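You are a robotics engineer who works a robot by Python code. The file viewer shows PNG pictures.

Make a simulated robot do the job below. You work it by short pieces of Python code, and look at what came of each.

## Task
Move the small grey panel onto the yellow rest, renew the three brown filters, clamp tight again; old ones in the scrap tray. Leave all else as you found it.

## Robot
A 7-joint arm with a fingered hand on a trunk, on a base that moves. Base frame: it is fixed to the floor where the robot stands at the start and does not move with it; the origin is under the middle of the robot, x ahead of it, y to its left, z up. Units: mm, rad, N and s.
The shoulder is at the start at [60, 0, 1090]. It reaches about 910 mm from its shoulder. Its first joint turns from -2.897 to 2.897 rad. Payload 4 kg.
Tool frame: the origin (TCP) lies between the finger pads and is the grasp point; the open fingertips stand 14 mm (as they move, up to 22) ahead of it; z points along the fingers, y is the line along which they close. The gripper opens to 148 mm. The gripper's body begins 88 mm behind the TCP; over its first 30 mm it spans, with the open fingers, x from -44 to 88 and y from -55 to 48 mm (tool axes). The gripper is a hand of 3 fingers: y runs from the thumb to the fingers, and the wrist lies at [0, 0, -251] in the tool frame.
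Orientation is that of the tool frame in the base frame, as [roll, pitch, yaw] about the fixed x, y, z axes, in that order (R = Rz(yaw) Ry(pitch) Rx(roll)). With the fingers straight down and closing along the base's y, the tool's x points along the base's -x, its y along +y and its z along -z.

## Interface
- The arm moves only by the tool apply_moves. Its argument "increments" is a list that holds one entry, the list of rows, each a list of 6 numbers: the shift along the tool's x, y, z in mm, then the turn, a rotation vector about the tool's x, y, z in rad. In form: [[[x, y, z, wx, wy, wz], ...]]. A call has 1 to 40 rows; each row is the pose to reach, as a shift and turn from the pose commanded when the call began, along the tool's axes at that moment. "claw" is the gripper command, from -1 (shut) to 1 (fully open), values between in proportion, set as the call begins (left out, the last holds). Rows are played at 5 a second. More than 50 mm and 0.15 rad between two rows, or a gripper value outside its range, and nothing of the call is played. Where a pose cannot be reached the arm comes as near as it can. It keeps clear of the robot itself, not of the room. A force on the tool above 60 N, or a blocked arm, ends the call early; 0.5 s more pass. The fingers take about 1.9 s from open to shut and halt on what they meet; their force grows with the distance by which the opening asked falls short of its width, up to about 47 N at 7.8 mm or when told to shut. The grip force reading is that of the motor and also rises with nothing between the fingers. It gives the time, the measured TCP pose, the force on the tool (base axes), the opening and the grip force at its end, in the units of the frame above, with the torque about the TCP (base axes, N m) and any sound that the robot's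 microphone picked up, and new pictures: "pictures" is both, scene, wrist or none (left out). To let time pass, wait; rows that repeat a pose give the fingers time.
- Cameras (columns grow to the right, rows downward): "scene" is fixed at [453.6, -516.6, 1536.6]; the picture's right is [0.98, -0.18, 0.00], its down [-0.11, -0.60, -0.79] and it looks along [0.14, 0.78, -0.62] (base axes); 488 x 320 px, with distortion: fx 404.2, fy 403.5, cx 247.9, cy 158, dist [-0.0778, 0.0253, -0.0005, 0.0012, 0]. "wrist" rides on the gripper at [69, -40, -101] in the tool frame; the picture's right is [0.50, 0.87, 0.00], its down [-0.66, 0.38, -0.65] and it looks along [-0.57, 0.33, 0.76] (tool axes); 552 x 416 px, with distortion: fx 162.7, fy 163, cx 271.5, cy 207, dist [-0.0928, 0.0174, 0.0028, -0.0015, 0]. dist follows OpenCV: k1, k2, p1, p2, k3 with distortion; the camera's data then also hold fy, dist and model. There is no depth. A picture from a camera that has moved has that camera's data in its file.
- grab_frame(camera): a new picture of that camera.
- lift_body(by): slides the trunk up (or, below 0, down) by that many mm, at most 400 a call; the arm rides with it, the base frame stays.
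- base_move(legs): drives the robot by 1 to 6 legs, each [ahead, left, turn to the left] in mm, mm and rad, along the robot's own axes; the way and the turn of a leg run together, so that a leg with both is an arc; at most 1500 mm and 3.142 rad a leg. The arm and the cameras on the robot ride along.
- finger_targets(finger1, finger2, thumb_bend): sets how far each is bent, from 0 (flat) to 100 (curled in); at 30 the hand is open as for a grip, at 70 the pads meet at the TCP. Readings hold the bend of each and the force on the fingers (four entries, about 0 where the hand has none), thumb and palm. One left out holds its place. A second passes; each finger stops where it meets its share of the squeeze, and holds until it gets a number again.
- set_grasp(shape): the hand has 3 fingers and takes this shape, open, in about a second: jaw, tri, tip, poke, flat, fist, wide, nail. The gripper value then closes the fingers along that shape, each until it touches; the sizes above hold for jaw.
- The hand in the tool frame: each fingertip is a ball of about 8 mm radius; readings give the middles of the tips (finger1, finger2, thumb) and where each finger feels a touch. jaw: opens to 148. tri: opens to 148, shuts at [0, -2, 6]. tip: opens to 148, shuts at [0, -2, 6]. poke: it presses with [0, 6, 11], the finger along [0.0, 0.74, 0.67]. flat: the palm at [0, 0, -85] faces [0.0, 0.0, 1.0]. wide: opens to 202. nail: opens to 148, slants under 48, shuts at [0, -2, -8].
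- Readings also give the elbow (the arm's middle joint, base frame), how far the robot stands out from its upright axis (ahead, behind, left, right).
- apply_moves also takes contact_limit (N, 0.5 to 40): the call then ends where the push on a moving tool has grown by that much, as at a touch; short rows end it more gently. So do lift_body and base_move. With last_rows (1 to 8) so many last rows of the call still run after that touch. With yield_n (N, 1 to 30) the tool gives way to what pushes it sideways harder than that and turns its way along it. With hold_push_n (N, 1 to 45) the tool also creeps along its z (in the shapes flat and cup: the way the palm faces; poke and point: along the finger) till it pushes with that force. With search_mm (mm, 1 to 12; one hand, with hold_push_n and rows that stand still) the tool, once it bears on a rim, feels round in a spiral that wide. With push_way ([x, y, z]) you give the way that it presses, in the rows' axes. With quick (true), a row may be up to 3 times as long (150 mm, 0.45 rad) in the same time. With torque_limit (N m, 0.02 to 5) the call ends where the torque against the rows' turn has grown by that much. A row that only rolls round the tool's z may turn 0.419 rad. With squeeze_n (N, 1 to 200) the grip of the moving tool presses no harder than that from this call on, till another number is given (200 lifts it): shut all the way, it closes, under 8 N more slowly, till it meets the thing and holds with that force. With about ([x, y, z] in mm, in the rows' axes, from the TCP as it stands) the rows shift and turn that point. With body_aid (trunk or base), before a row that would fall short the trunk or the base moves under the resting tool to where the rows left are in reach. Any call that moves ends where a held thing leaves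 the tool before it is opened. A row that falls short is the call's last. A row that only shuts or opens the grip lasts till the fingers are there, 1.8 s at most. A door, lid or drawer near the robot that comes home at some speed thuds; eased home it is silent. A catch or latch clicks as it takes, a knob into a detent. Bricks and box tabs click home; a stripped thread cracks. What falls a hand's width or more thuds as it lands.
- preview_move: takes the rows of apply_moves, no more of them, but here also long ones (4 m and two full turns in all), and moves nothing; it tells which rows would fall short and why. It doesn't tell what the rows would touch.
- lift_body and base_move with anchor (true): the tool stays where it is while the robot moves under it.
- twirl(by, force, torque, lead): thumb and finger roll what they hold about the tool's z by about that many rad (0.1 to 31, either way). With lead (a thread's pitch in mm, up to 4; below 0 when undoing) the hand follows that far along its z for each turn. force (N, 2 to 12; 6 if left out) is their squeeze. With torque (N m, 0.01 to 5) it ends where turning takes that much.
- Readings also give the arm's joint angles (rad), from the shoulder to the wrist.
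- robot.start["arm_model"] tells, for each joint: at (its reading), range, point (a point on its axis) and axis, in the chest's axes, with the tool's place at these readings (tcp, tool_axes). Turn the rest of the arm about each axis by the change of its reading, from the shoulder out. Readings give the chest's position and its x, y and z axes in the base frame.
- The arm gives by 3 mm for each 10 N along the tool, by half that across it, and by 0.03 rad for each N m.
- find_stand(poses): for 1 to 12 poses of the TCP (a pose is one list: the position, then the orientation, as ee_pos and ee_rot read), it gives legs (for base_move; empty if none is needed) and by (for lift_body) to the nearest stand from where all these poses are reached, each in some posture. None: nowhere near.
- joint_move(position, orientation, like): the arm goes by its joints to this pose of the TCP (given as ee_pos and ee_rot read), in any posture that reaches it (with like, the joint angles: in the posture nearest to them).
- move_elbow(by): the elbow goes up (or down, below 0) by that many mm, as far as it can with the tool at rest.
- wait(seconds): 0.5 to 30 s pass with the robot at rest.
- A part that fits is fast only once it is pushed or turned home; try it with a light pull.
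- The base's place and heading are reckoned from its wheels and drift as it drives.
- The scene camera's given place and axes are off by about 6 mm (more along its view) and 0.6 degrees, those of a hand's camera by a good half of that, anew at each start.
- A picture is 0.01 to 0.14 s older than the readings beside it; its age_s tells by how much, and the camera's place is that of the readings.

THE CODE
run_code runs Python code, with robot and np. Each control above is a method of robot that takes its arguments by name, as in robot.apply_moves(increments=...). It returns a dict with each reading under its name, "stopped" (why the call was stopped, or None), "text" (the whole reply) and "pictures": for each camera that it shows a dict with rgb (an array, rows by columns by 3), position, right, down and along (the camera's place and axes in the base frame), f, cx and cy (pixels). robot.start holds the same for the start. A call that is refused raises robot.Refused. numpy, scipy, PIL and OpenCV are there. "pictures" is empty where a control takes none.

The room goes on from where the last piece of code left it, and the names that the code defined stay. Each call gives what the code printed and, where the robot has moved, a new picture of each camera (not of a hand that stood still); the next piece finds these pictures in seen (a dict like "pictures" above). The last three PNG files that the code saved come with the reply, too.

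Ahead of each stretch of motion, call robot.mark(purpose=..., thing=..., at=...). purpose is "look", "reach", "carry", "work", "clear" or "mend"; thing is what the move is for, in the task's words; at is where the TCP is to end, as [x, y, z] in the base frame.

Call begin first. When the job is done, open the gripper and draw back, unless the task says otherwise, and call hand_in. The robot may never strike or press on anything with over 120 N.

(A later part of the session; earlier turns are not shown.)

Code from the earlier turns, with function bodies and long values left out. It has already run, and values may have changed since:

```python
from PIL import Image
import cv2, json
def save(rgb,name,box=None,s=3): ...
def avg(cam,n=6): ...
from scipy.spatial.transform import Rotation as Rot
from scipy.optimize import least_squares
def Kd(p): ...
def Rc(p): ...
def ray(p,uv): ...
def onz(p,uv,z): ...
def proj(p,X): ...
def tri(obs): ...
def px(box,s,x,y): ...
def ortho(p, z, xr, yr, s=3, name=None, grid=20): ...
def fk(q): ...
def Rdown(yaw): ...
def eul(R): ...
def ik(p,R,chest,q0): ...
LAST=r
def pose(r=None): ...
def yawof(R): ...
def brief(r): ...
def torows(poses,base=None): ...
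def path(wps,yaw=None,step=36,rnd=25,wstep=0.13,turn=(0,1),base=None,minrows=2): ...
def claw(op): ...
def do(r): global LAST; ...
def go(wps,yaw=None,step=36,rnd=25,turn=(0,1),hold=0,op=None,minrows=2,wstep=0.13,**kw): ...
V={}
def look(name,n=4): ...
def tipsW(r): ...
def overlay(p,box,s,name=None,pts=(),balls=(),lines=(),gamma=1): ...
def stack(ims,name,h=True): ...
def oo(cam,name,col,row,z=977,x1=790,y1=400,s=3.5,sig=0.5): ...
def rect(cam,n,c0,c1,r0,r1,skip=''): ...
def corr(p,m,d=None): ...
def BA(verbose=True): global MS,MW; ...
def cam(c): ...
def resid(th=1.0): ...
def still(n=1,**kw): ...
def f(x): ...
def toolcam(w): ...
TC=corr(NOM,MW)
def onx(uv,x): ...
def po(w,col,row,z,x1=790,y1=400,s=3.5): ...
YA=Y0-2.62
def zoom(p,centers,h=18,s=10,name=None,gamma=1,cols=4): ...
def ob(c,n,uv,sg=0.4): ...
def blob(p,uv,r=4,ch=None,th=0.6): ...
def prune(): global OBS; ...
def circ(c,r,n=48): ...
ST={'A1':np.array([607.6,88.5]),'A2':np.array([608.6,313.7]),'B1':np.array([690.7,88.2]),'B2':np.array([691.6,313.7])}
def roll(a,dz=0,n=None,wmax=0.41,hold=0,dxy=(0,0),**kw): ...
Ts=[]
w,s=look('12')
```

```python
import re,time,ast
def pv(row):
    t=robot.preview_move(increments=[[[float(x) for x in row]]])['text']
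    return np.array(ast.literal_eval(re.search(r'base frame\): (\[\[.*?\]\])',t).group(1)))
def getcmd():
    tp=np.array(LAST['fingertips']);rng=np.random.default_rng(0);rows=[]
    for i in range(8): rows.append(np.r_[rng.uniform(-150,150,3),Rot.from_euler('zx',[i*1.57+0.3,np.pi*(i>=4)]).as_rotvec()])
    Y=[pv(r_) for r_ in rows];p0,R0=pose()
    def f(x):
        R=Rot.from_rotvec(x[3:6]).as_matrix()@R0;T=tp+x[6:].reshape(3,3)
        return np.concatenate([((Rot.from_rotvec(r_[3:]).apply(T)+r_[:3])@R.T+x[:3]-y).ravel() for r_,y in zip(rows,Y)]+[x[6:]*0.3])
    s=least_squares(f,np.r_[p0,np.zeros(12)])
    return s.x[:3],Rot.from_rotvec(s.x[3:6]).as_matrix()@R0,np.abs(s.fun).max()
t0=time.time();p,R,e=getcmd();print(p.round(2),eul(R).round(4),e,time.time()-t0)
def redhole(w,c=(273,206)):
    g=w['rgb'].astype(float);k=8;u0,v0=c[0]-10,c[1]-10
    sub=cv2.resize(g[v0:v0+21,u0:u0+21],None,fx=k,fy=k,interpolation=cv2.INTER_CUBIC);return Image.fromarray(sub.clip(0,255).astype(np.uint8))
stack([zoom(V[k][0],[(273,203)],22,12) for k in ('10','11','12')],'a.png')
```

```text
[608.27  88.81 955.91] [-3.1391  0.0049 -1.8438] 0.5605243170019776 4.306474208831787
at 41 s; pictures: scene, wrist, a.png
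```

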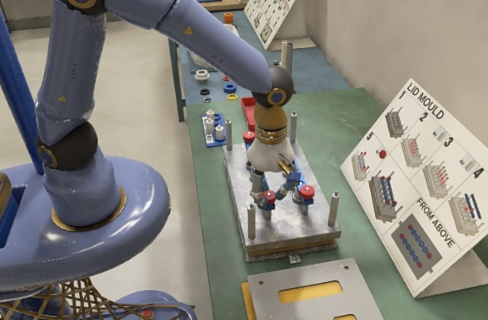

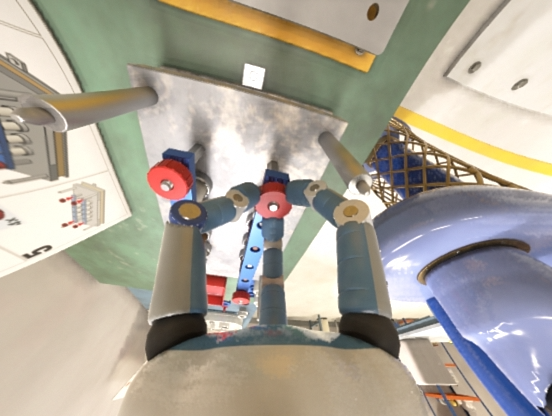

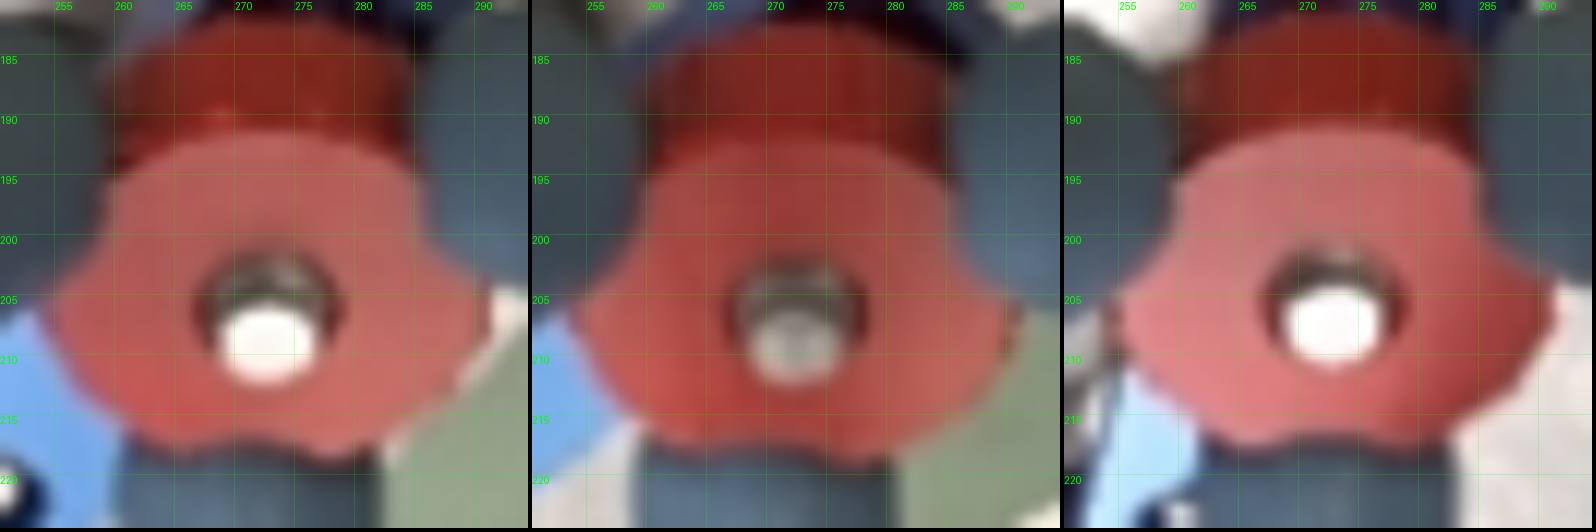

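```python
CMD=(p,R)
def am_(rows,quiet=False,**kw):
    """apply rows, keep track of the commanded pose"""
    global CMD,LAST
    r=robot.apply_moves(increments=[[[float(x) for x in row] for row in rows]],**kw);LAST=r
    if r['stopped'] is None and 'fell short' not in r['text'] and 'falls short' not in r['text'] and not any(k in kw for k in('hold_push_n','yield_n','search_mm')):
        a=np.array(rows[-1],float);CMD=(CMD[0]+CMD[1]@a[:3],CMD[1]@Rot.from_rotvec(a[3:]).as_matrix())
    else:
        p,R,e=getcmd();CMD=(p,R)
    if quiet: print('t',r['t'],r['stopped'],'pos',r['ee_pos'],'cmd',CMD[0].round(1),'yaw %.2f'%yawof(pose()[1]),'F',r['contact_force'],'Tz',r['wrist_torque'][2],'op',r['opening'],'g',r['grip_force'],'q7',r['joint angles'][6],[l for l in r['text'].split('\n') if l.startswith(('sound','mean force','heard'))])
    else: brief(r);print('   cmd',CMD[0].round(2),eul(CMD[1]).round(4))
    return r
def turnrows(a,dz=0,lead=1,hold=0,wmax=0.41,to=None):
    n=max(1,int(np.ceil(abs(a)/wmax-1e-6)));d=np.zeros(3)
    if to is not None: d=CMD[1].T@np.r_[np.array(to)-CMD[0][:2],0];d[2]=0
    rows=[[d[0]*k/n,d[1]*k/n,-dz*k/n,0,0,-a*k/n] for k in range(1,n+1)]
    return [[0]*6]*lead+rows+[rows[-1]]*hold
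A=5.74
def undo_stroke(pitch,pull=1.0,sq=15):
    am_(turnrows(-A,-pull),True,claw=claw(42))
    return am_(turnrows(A,pitch*A/2/np.pi+pull),True,claw=claw(20),squeeze_n=sq)
Z=[]
for i in range(2):
    r=undo_stroke(1.75)
    w,s=look('u%d'%i);Z.append(zoom(w,[(273,203)],22,12))
    if r['stopped'] or r['contact_force'][2]>-1.0: break
stack(Z,'a.png');save(s['rgb'],'c.png',(220,130,330,240),8)
```

```text
t 46.5 None pos [607.6, 89.0, 954.9] cmd [608.3  88.8 954.9] yaw 1.84 F [-0.4, -0.4, 0.6] Tz -0.01 op 43.9 g 0.1 q7 2.464 []
t 50.4 None pos [608.4, 87.6, 955.0] cmd [608.3  88.8 957.5] yaw 1.30 F [-1.5, 0.3, -2.5] Tz -0.05 op 29.6 g 14.3 q7 -2.878 []
t 54.7 None pos [608.7, 88.2, 956.1] cmd [608.3  88.8 956.5] yaw 1.84 F [0.1, -0.2, -0.5] Tz -0.03 op 42.1 g 0.1 q7 2.464 []
t 58.8 None pos [608.3, 88.8, 957.2] cmd [608.3  88.8 959.1] yaw 1.30 F [-2.4, 0.6, -3.4] Tz 0.0 op 25.7 g 15.1 q7 -2.899 []
at 59 s; pictures: scene, wrist, a.png, c.png
```

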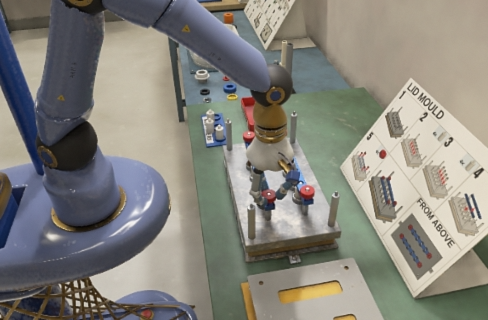

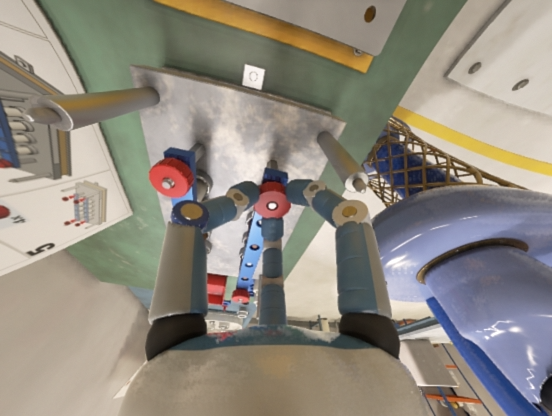

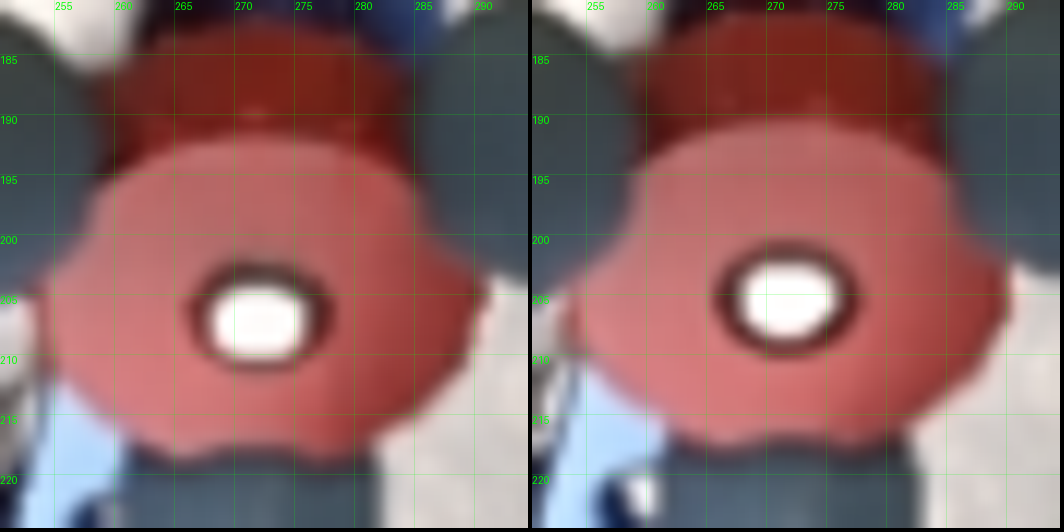

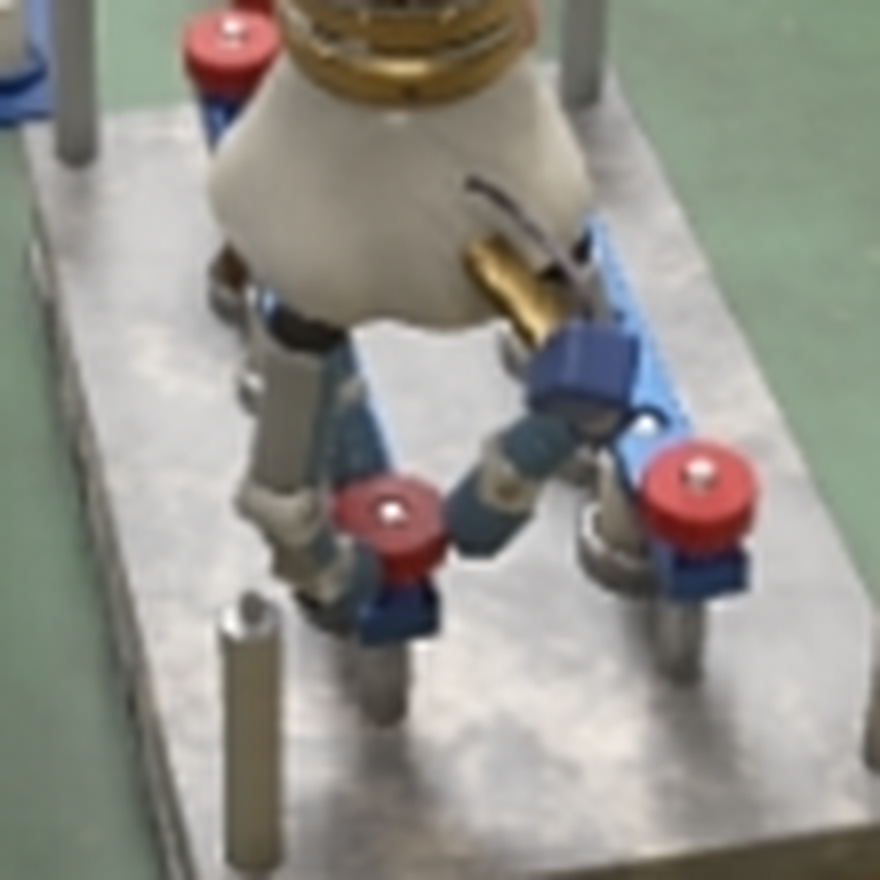

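```python
Z=[];NS=3
for i in range(4):
    am_(turnrows(-A,-1.6),True,claw=claw(42))
    r=am_(turnrows(A,1.37+1.6-(0.4 if i==0 else 0)),True,claw=claw(20),squeeze_n=15);NS+=1
    w,s=look('u%d'%i,2);Z.append(zoom(w,[(273,203)],22,9))
    if r['stopped'] or r['contact_force'][2]>-1.3: break
print(NS);stack(Z,'a.png');save(s['rgb'],'c.png',(220,130,330,240),8)
```

```text
t 63.1 None pos [608.0, 88.7, 956.9] cmd [608.3  88.8 957.5] yaw 1.83 F [-0.1, 0.3, -0.6] Tz -0.01 op 42.3 g 0.1 q7 2.466 []
t 67.2 None pos [608.3, 88.5, 958.0] cmd [608.3  88.8 960.1] yaw 1.30 F [-0.7, 1.0, -2.6] Tz -0.01 op 28.3 g 15.1 q7 -2.897 []
t 71.5 None pos [607.9, 88.2, 956.9] cmd [608.3  88.8 958.5] yaw 1.84 F [0.1, -0.4, 0.4] Tz -0.04 op 39.5 g 0.1 q7 2.484 []
t 75.5 None pos [608.4, 87.6, 961.0] cmd [608.2  88.8 961.4] yaw 1.30 F [-0.5, -3.1, 1.1] Tz 0.01 op 26.7 g 15.1 q7 -2.894 []
5
at 76 s; pictures: scene, wrist, a.png, c.png
```

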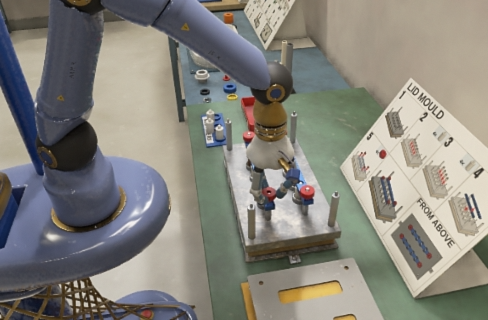

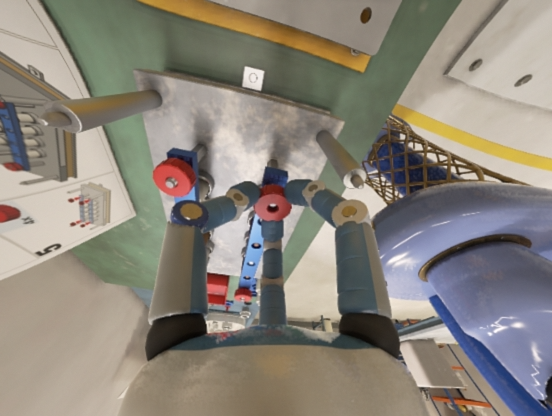

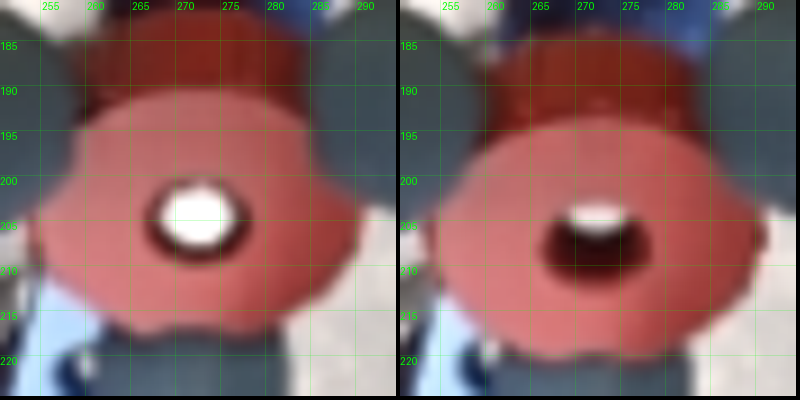

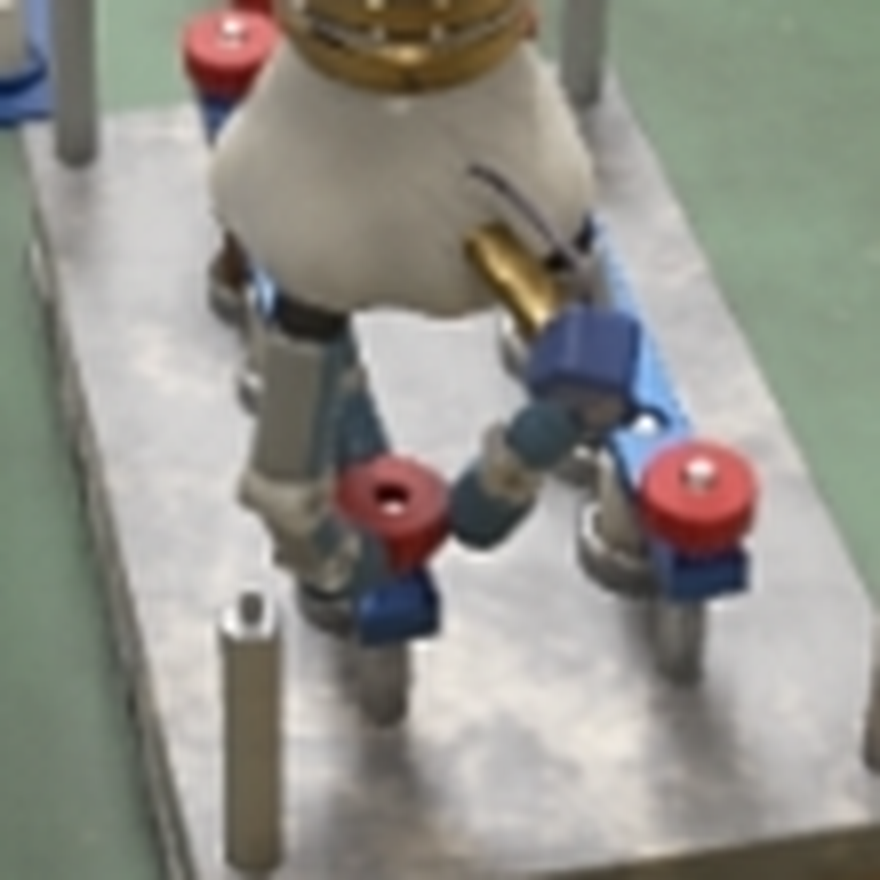

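```python
def plan(wps,a=0,step=38,rnd=30,turn=(0,1),minrows=2,wmax=0.40,level=True):
    """rows from the commanded pose through wps, rolling by a about the vertical"""
    p0,R0=CMD;P=[p0]+[np.array(w,float) for w in wps];pts=[P[0]]
    for i in range(1,len(P)-1):
        u,b,c=P[i-1],P[i],P[i+1];la,lc=np.linalg.norm(b-u),np.linalg.norm(c-b)
        d1=min(rnd,la*(0.6 if i==1 else 0.5));d2=min(rnd,lc*(0.6 if i==len(P)-2 else 0.5))
        s=b+(u-b)/la*d1;e=b+(c-b)/lc*d2
        for t in np.linspace(0,1,12): pts.append((1-t)**2*s+2*t*(1-t)*b+t*t*e)
    pts.append(P[-1]);pts=np.array(pts)
    L=np.r_[0,np.cumsum(np.linalg.norm(np.diff(pts,axis=0),axis=1))]+np.arange(len(pts))*1e-9
    for n in range(minrows,41):
        t=np.arange(1,n+1)/n;ra=min(0.5,2.5/n)
        tt=np.linspace(0,1,401);v=np.minimum(1,np.minimum(tt,1-tt)/ra+0.1);cs=np.r_[0,np.cumsum((v[1:]+v[:-1])/2)];u=np.interp(t,tt,cs/cs[-1])
        w=np.clip((u-turn[0])/(turn[1]-turn[0]),0,1)
        if np.max(np.diff(np.r_[0,u]))*L[-1]<=step and np.max(np.diff(np.r_[0,w]))*abs(a)<=wmax: break
    lev=level and np.max(np.diff(np.r_[0,w]))*abs(a)<=0.14
    tilt=Rot.from_matrix(R0@Rdown(yawof(R0)).T).as_rotvec();rows=[]
    for ui,wi in zip(u,w):
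        d=R0.T@(np.array([np.interp(ui*L[-1],L,pts[:,k]) for k in range(3)])-p0)
        rv=Rot.from_matrix(R0.T@Rot.from_rotvec(tilt*(1-ui)).as_matrix()@Rdown(yawof(R0)+a*wi)).as_rotvec() if lev else [0,0,-a*wi]
        rows.append(list(d)+list(rv))
    return rows
def mv(wps,a=0,step=38,rnd=30,turn=(0,1),minrows=2,wmax=0.40,op=None,hold=0,quiet=False,check=True,**kw):
    rows=plan(wps,a,step,rnd,turn,minrows,wmax);rows+=[rows[-1]]*hold
    if check:
        t=robot.preview_move(increments=[[[float(x) for x in r_] for r_ in rows]])['text']
        if not t.startswith('every row'): print(t);raise RuntimeError('reach')
    if op is not None: kw['claw']=claw(op)
    return am_(rows,quiet,**kw)
def down(z,lim=2,step=3,**kw):
    n=max(1,int(np.ceil(abs(CMD[0][2]-z)/step)));d=CMD[1].T@np.array([0,0,z-CMD[0][2]])
    return am_([list(d*k/n)+[0,0,0] for k in range(1,n+1)],contact_limit=lim,**kw)
PARK={'A1':(605,-62),'B1':(695,-62),'A2':(605,-136),'B2':(695,-136)}
robot.mark(purpose='carry',thing='clamp nut',at=[605,-62,877])
x,y=CMD[0][:2]
mv([(x,y,1012),(612,-62,1005),(605,-62,886)],-2.87,rnd=35,turn=(0.12,0.8))
if LAST['stopped'] is None: mv([(605,-62,873)],step=3,contact_limit=2,check=False)
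w,s=look('13');save(w['rgb'],'a.png',(170,120,380,290),6);save(s['rgb'],'c.png',(220,190,380,320),7)
```

```text
Traceback (most recent call last):
  File "code33", line 37, in <module>
    mv([(x,y,1012),(612,-62,1005),(605,-62,886)],-2.87,rnd=35,turn=(0.12,0.8))
    ~~^^^^^^^^^^^^^^^^^^^^^^^^^^^^^^^^^^^^^^^^^^^^^^^^^^^^^^^^^^^^^^^^^^^^^^^^
  File "code33", line 30, in mv
    return am_(rows,quiet,**kw)
  File "code31", line 6, in am_
    r=robot.apply_moves(increments=[[[float(x) for x in row] for row in rows]],**kw);LAST=r
Refused: row 3 steps farther than a row can; nothing moved
at 76 s; pictures: scene, wrist
```

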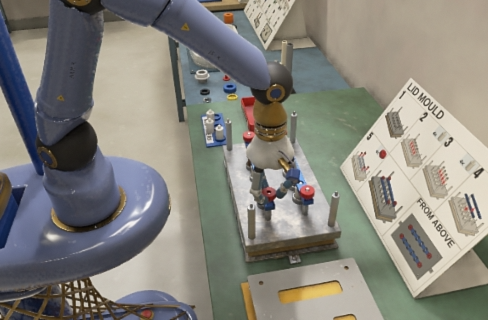

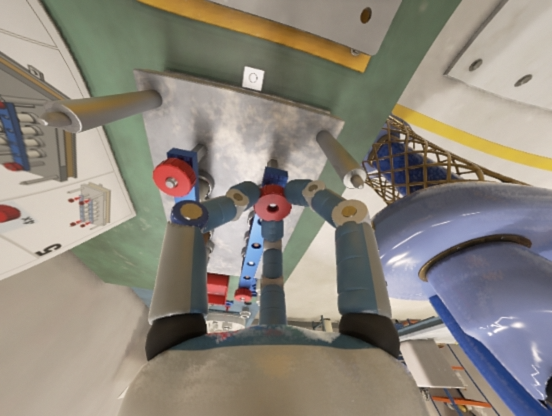

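```python
_mv=mv
def mv(wps,a=0,wmax=0.138,**kw): return _mv(wps,a,wmax=wmax,**kw)
x,y=CMD[0][:2]
mv([(x,y,1012),(612,-62,1005),(605,-62,886)],-1.6,rnd=35,turn=(0.06,0.97))
if LAST['stopped'] is None: mv([(605,-62,873)],step=3,contact_limit=2,check=False)
w,s=look('13');save(w['rgb'],'a.png',(170,120,380,290),6);save(s['rgb'],'c.png',(220,190,380,320),7)
```

```text
t 79.0 stop: None pos [603.8, -63.7, 886.6] rot [-3.141, -0.001, 2.839] yaw -0.303 F [-0.1, -0.6, 0.4] T [0.02, 0.03, 0.05] open 26.5 grip 10.3
   tips [[15.1, 9.6, 5.3], [-19.2, 10.5, 5.7], [-0.1, -18.4, 4.9]] ff [7.9, 11.2, 0.1, 0.0, 7.4, 0.0] q [0.614, 0.545, 0.093, 1.888, -0.073, 0.714, -1.745]
   > touch: [[9.8, 8.1, 4.6], [-14.6, 8.8, 6.3], [-1.2, -13.7, 4.5]]
   > joints allow a turn about the tool's z of: [5.585, -2.094]
   cmd [605. -62. 886.] [3.1416 0.     2.8394]
t 80.4 stop: stopped in row 5: the force on the tool changed by as much as was asked; the commanded pose now lies on the row's line, as far along as the tool got pos [604.5, -63.2, 880.8] rot [3.14, -0.001, 2.839] yaw -0.303 F [0.8, -0.4, 1.6] T [0.01, 0.03, 0.02] open 27.0 grip 11.6
   tips [[15.1, 9.6, 5.3], [-18.9, 11.7, 4.9], [-0.1, -18.4, 4.9]] ff [9.3, 14.0, 0.1, 0.1, 9.3, 0.0] q [0.613, 0.557, 0.093, 1.89, -0.075, 0.7, -1.745]
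   > touch: [[10.0, 10.0, 4.8], [-13.9, 9.1, 4.9], [-0.8, -14.5, 4.5]]
   > joints allow a turn about the tool's z of: [5.76, -2.094]
   > stopped in row 5: the force on the tool changed by as much as was asked; the commanded pose now lies on the row's line, as far along as the tool got
   cmd [604.7  -62.1  880.91] [-3.1398  0.0006  2.8399]
at 80 s; pictures: scene, wrist, a.png, c.png
```

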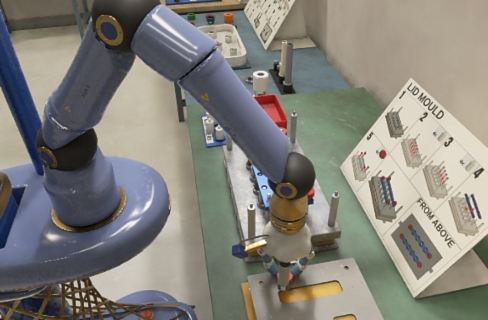

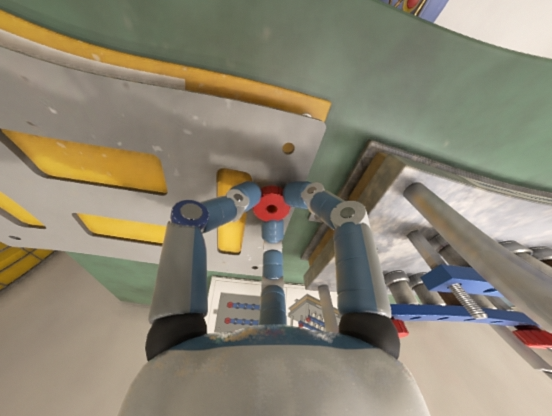

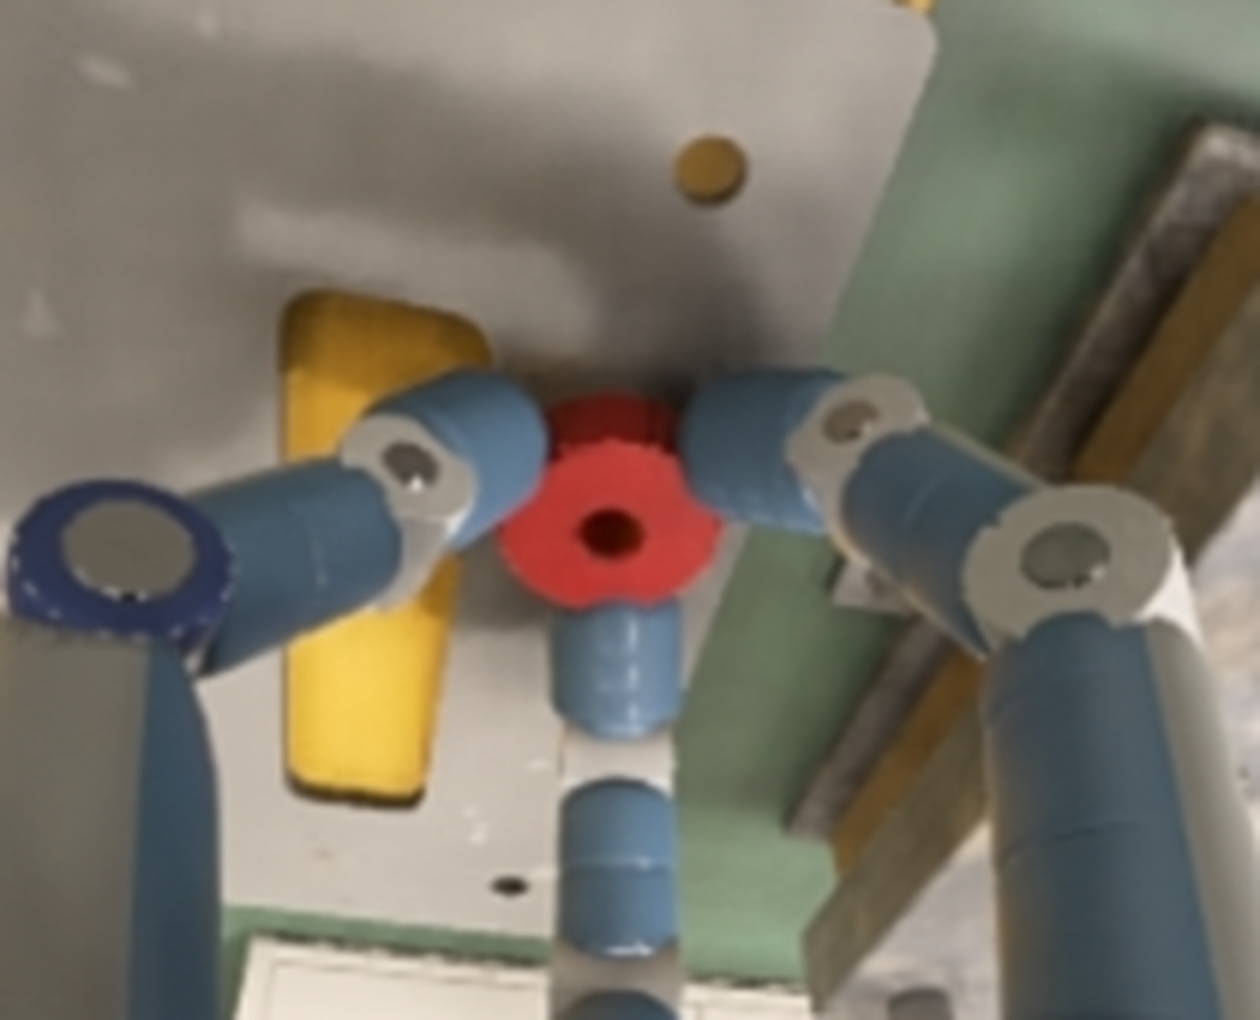

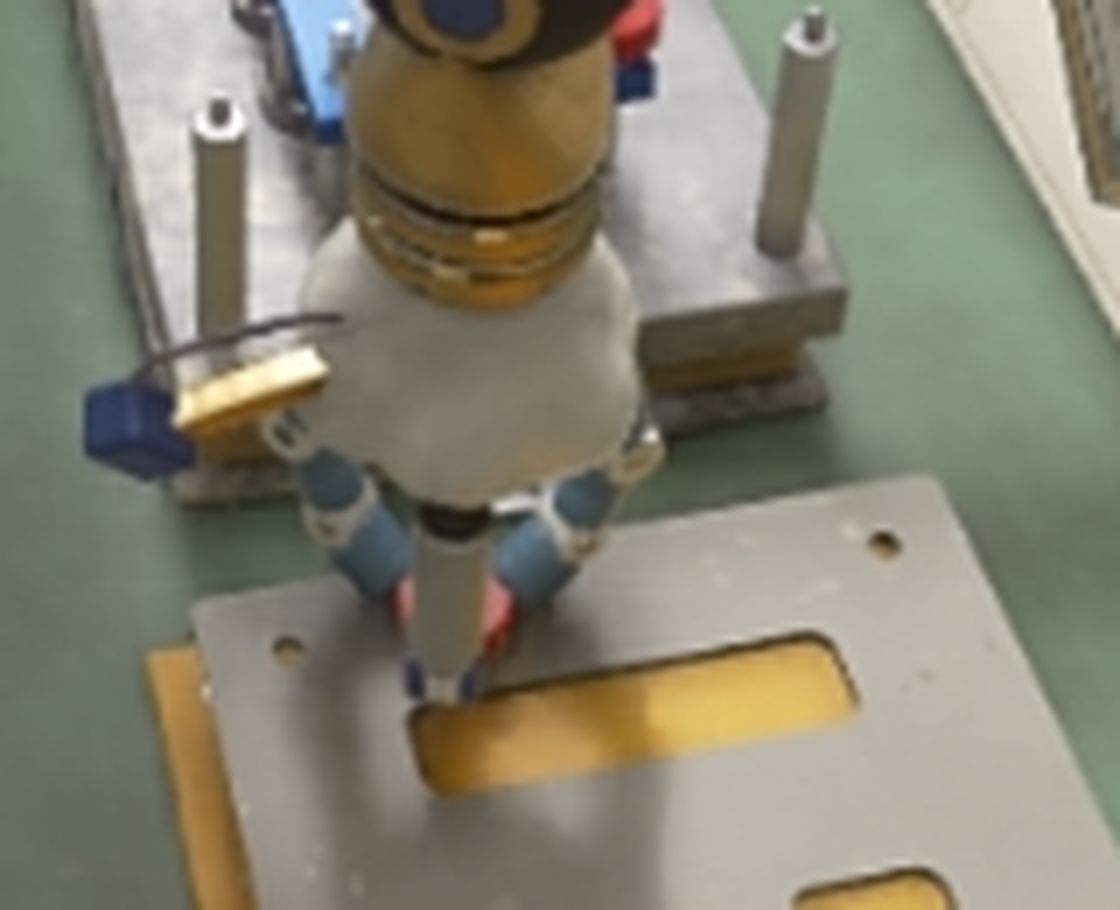

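```python
w,s=V['13'];save(w['rgb'],'a.png',(370,220,552,370),8)
ortho(cam(w),862.5,(520,780),(-260,0),4,'b.png')
print(tri([(cam(w),px((170,120),6,711,170)),(cam(s),px((220,190),7,288,651))]),tri([(cam(w),px((170,120),6,509,886)),(cam(s),px((220,190),7,884,545))]))
o,v=ray(TC,px((170,120),6,611,533));t=-(o[0]*.866-o[1]*.5)/(v[0]*.866-v[1]*.5);print(o+t*v)
o,v=ray(TC,(272.7,206.3));t=-(o[0]*.866-o[1]*.5)/(v[0]*.866-v[1]*.5);print(o+t*v)
```

```text
(array([560.2078088 , -60.72995376, 865.96435277]), [0.7293881831981189, 0.7293881831979911]) (array([734.6010357 , -58.90162601, 863.42027671]), [0.26364716271185706, 0.2636471627119016])
[-0.34055141 -0.58983505 -1.99125945]
[0.20572228 0.35631099 0.47011431]
at 80 s; pictures: a.png, b.png
```

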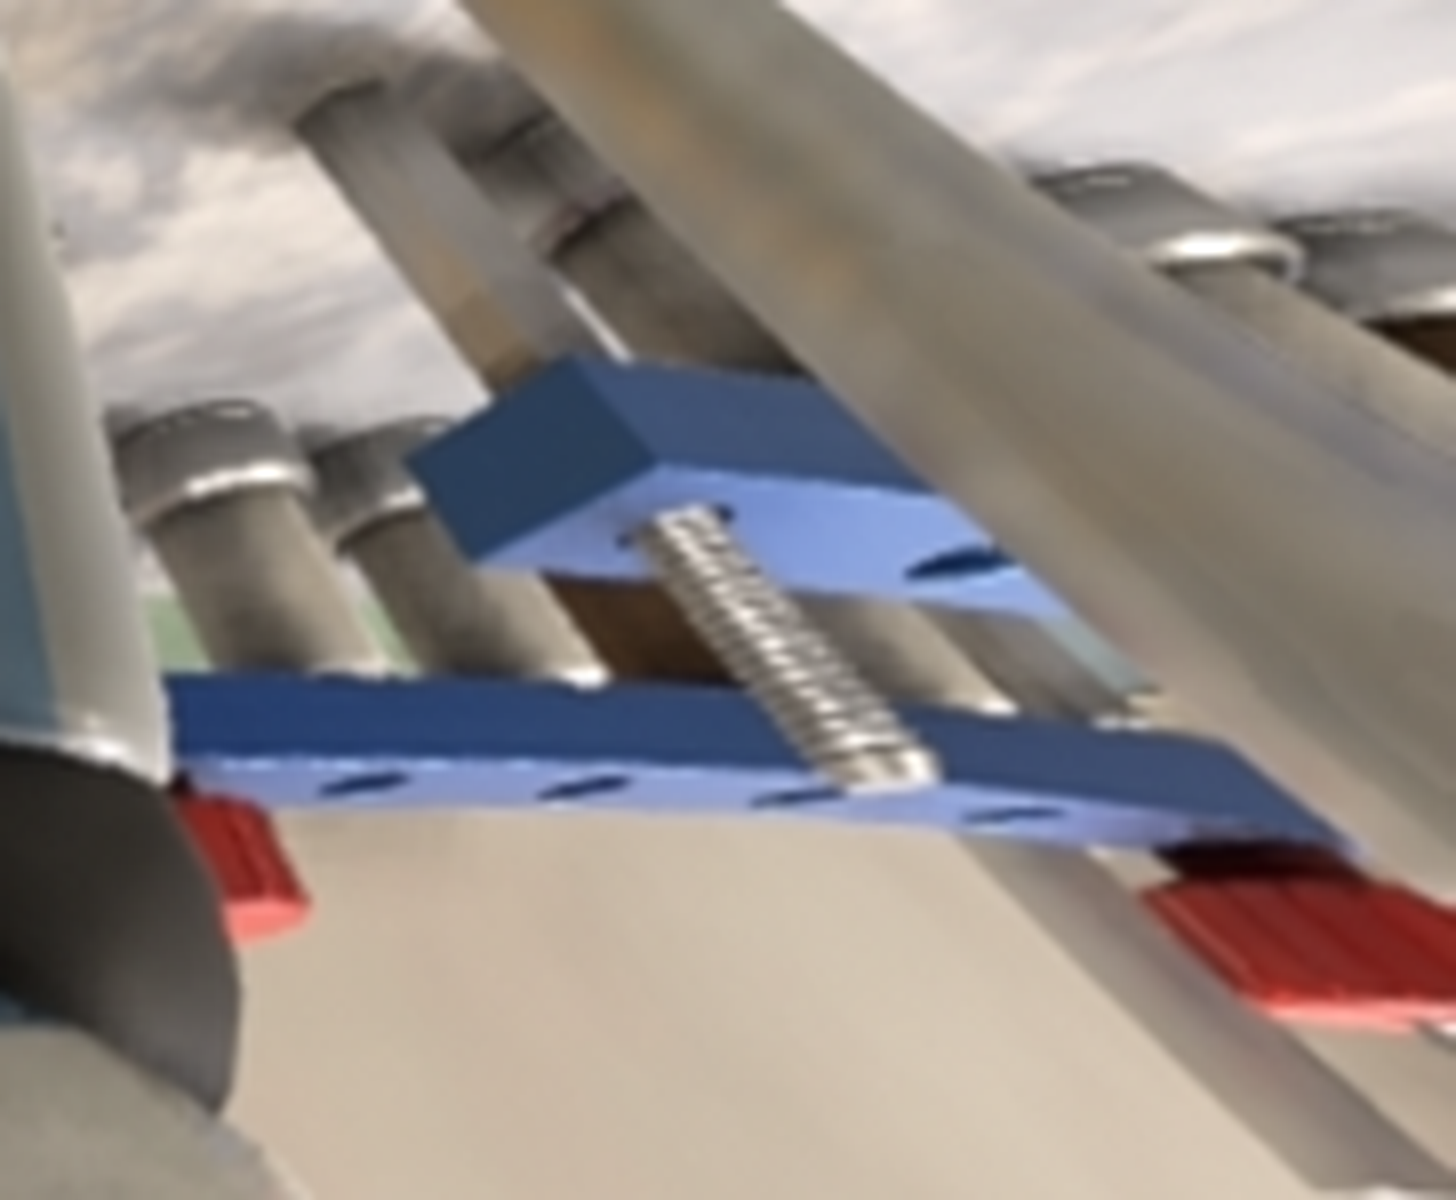

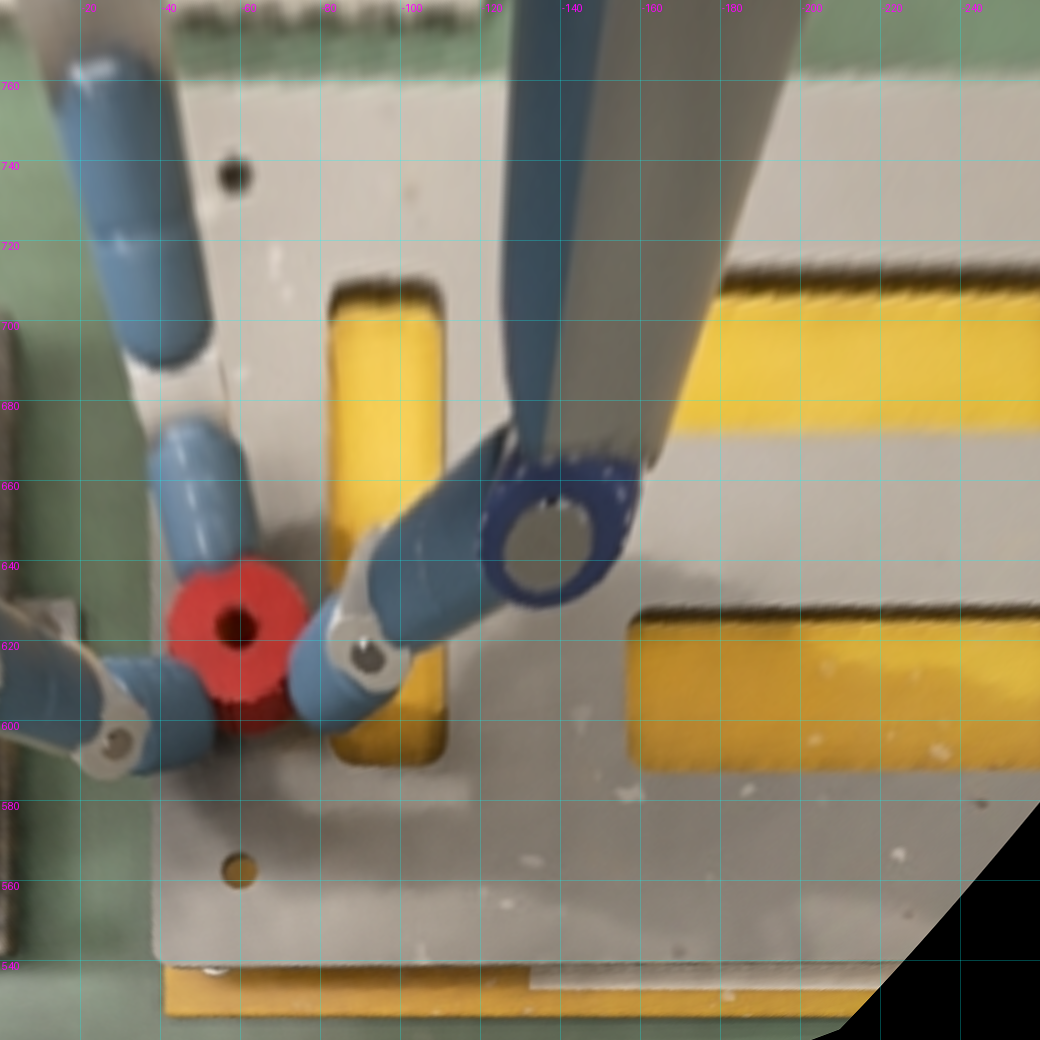

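```python
def onv(c,uv,xy):
    o,v=ray(c,uv);d=np.array(xy)-o[:2];t=d@v[:2]/(v[:2]@v[:2]);X=o+t*v;return X.round(1)
c=cam(V['13'][0]);b=(370,220)
print('bar top',onv(c,px(b,8,660,465),(596.8,74.5)),'bottom',onv(c,px(b,8,578,352),(596.8,74.5)),'hole',onv(c,px(b,8,676,527),ST['A1']),'stud top',onv(c,px(b,8,890,778),ST['A1']),'base',onv(c,px(b,8,352,112),ST['A1']))
x,y=ST['B2'];L=[circ((x,y,952),15.3),circ((x,y,942),15.3),circ((x,y,936),9)]
x,y=ST['A1'];L+=[circ((x,y,956.5),4),circ((x,y,936),5),circ((x,y,882),6)]
for yy in (133,178.2):
    for xx in (608,691): L+=[circ((xx,yy,882),15),circ((xx,yy,892),15),circ((xx,yy,926),11)]
overlay(c,(370,220,552,370),8,'a.png',lines=L)
r=robot.wait(seconds=0.5);LAST=r;brief(r)
```

```text
bar top [599.5  73.1 933.7] bottom [598.8  73.5 922.5] hole [609.5  87.5 934.4] stud top [609.5  87.5 955.3] base [608.9  87.8 881.1]
t 80.9 stop: None pos [604.5, -63.2, 880.9] rot [3.14, -0.001, 2.839] yaw -0.303 F [-0.6, -0.2, 1.3] T [0.01, 0.04, 0.01] open 27.0 grip 10.3
   tips [[15.1, 9.6, 5.3], [-18.9, 11.7, 4.9], [-0.1, -18.4, 4.9]] ff [8.0, 12.9, 0.1, 0.0, 7.6, 0.0] q [0.613, 0.557, 0.093, 1.89, -0.075, 0.702, -1.745]
   > mean force: [0.18, 0.02, 1.13]
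   > touch: [[10.5, 9.4, 4.7], [-14.2, 9.4, 4.8], [-1.5, -14.8, 5.0]]
at 81 s; pictures: scene, wrist, a.png
```

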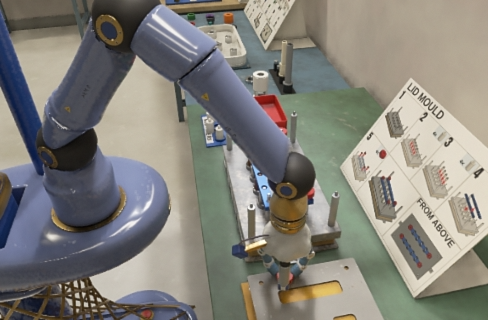

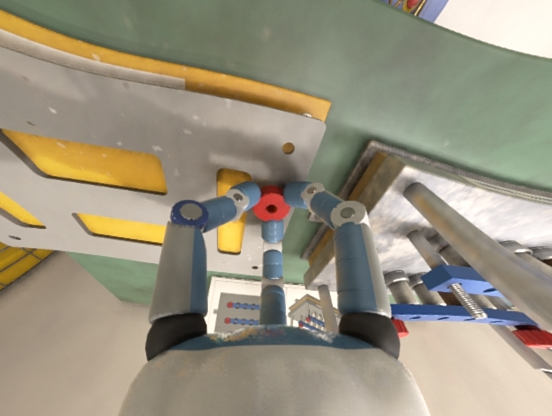

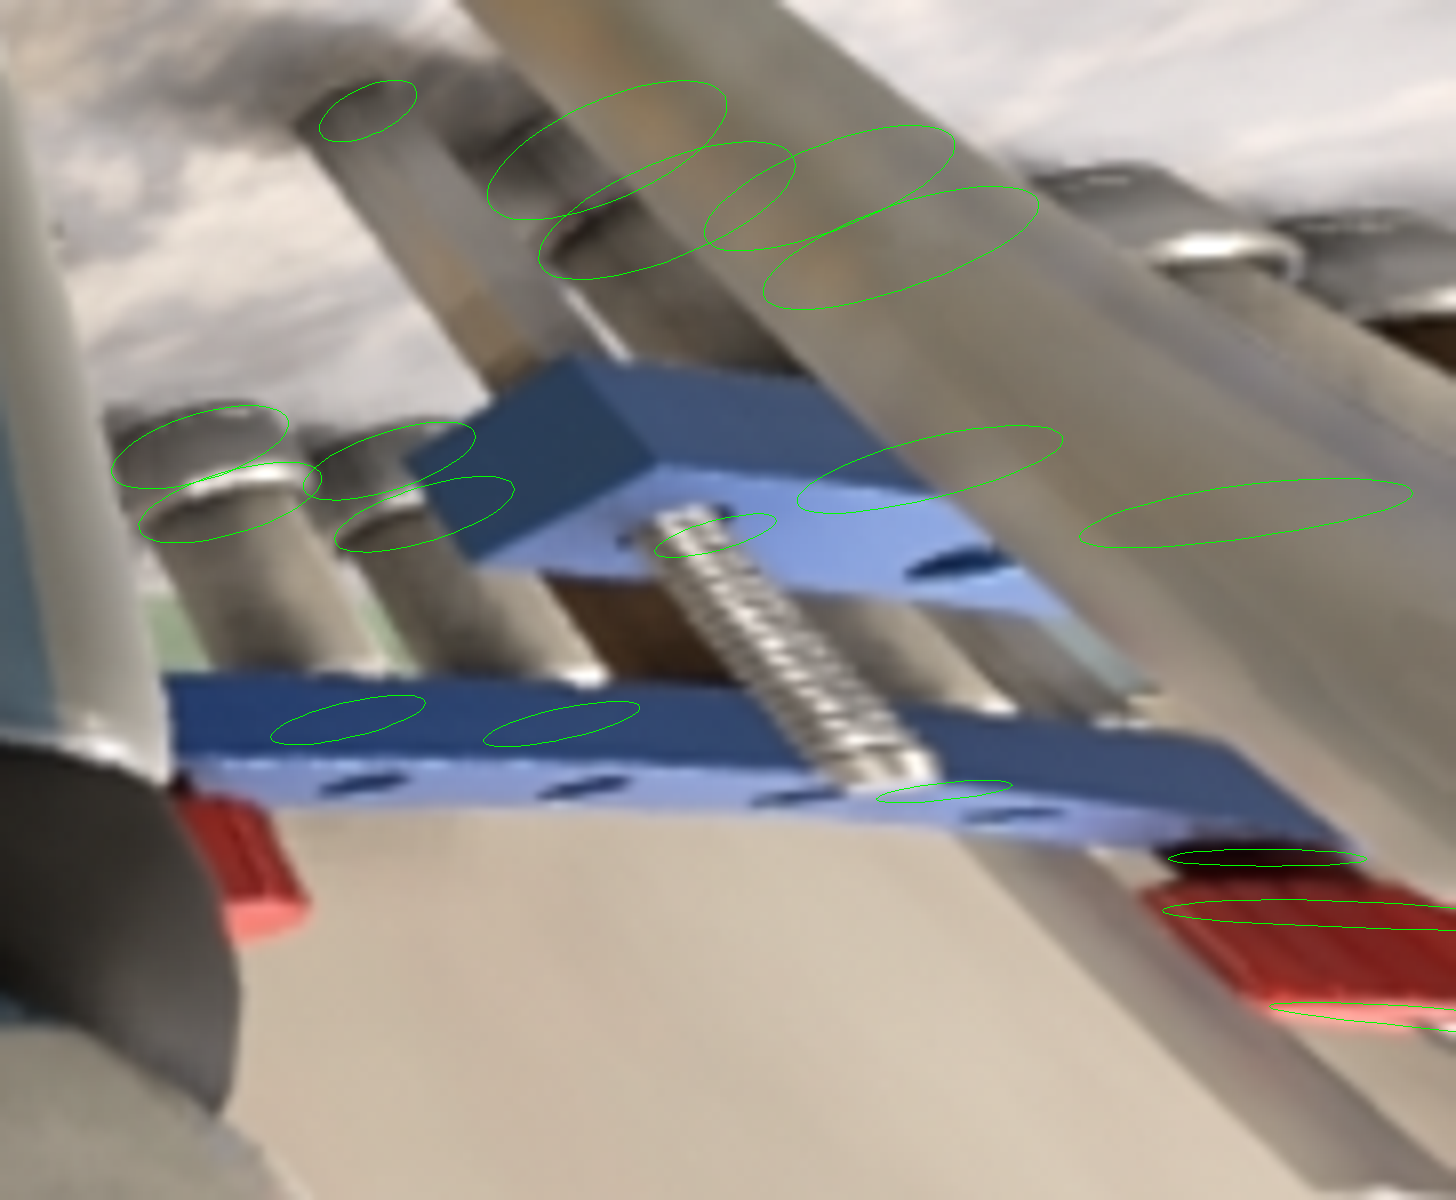

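```python
PZ={'A1':(CMD[0].copy(),yawof(CMD[1]))}
def release(op,thing):
    robot.mark(purpose='clear',thing=thing,at=[float(v) for v in CMD[0]])
    return am_([[0]*6],True,claw=claw(op))
def undo_nut(k,wps,a,turn=(0.06,0.9)):
    x,y=ST[k]
    robot.mark(purpose='reach',thing='clamp nut',at=[float(x),float(y),953.5])
    mv(wps+[(x,y,1010),(x,y,953.5)],a,rnd=30,turn=turn,quiet=True)
    if LAST['stopped'] or np.linalg.norm(LAST['contact_force'])>3: return
    robot.mark(purpose='work',thing='clamp nut',at=[float(x),float(y),960.])
    q7=LAST['joint angles'][6];a0=float(min(5.74,(q7+2.88)*1.07));tot=a0
    r=am_(turnrows(a0,a0*0.2+0.5,lead=2),True,claw=claw(20),squeeze_n=20);pull=0.5
    for i in range(4):
        if r['stopped']: return
        am_(turnrows(-A,-pull),True,claw=claw(42))
        pull=1.5 if i==3 else 0.3
        r=am_(turnrows(A,A*0.2+pull,hold=2 if i==3 else 0),True,claw=claw(20),squeeze_n=15);tot+=A
    print('turned',tot)
release(44,'clamp nut')
undo_nut('B1',[(605,-62,960),(650,-10,1020)],-2.0)
w,s=look('14');save(w['rgb'],'a.png',(170,120,380,290),6);save(s['rgb'],'c.png',(220,130,380,320),6)
```

```text
t 82.4 None pos [604.5, -63.2, 880.8] cmd [604.7 -62.1 880.9] yaw -0.30 F [0.5, -0.5, 0.3] Tz 0.01 op 44.1 g 0.0 q7 -1.745 ['mean force: [0.14, 0.04, 0.21]']
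t 86.7 None pos [690.4, 88.7, 954.1] cmd [690.7  88.2 953.5] yaw -2.30 F [-0.2, 0.1, 0.1] Tz 0.01 op 44.2 g 0.1 q7 0.478 []
t 89.8 None pos [693.5, 90.6, 952.9] cmd [690.7  88.2 954.7] yaw 1.30 F [4.3, 7.4, 0.6] Tz -0.03 op 26.8 g 20.0 q7 -2.74 []
t 95.4 None pos [690.0, 87.6, 953.9] cmd [690.7  88.2 954.2] yaw 1.83 F [0.2, -0.4, -0.2] Tz 0.0 op 42.9 g 0.0 q7 2.386 []
t 99.4 None pos [691.1, 89.1, 955.4] cmd [690.7  88.2 955.7] yaw 1.29 F [-1.3, 0.3, 0.7] Tz -0.05 op 30.4 g 10.4 q7 -2.724 []
t 103.7 None pos [691.2, 88.4, 956.9] cmd [690.7  88.2 955.4] yaw 1.83 F [-0.1, 0.1, -0.8] Tz 0.05 op 43.3 g 0.0 q7 2.395 []
t 108.0 None pos [691.1, 88.3, 956.8] cmd [690.7  88.2 956.8] yaw 1.29 F [-1.3, -0.3, 0.0] Tz -0.05 op 30.6 g 14.7 q7 -2.728 []
t 112.3 None pos [689.9, 88.5, 955.8] cmd [690.7  88.2 956.5] yaw 1.83 F [-0.4, 0.1, 0.0] Tz 0.01 op 41.8 g 0.2 q7 2.398 []
t 116.2 None pos [691.4, 89.1, 956.4] cmd [690.7  88.2 958. ] yaw 1.29 F [1.2, 1.6, -1.6] Tz -0.03 op 29.5 g 13.0 q7 -2.728 []
t 120.5 None pos [691.7, 87.9, 957.7] cmd [690.7  88.2 957.7] yaw 1.83 F [0.0, 0.1, -0.4] Tz 0.02 op 42.6 g 0.1 q7 2.398 []
t 124.4 None pos [691.3, 88.8, 959.8] cmd [690.7  88.2 960.3] yaw 1.30 F [-1.5, 1.7, -0.1] Tz 0.01 op 26.8 g 15.5 q7 -2.738 ['mean force: [-0.48, 2.33, -0.16]']
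turned 26.553060000000002
at 124 s; pictures: scene, wrist, a.png, c.png
```

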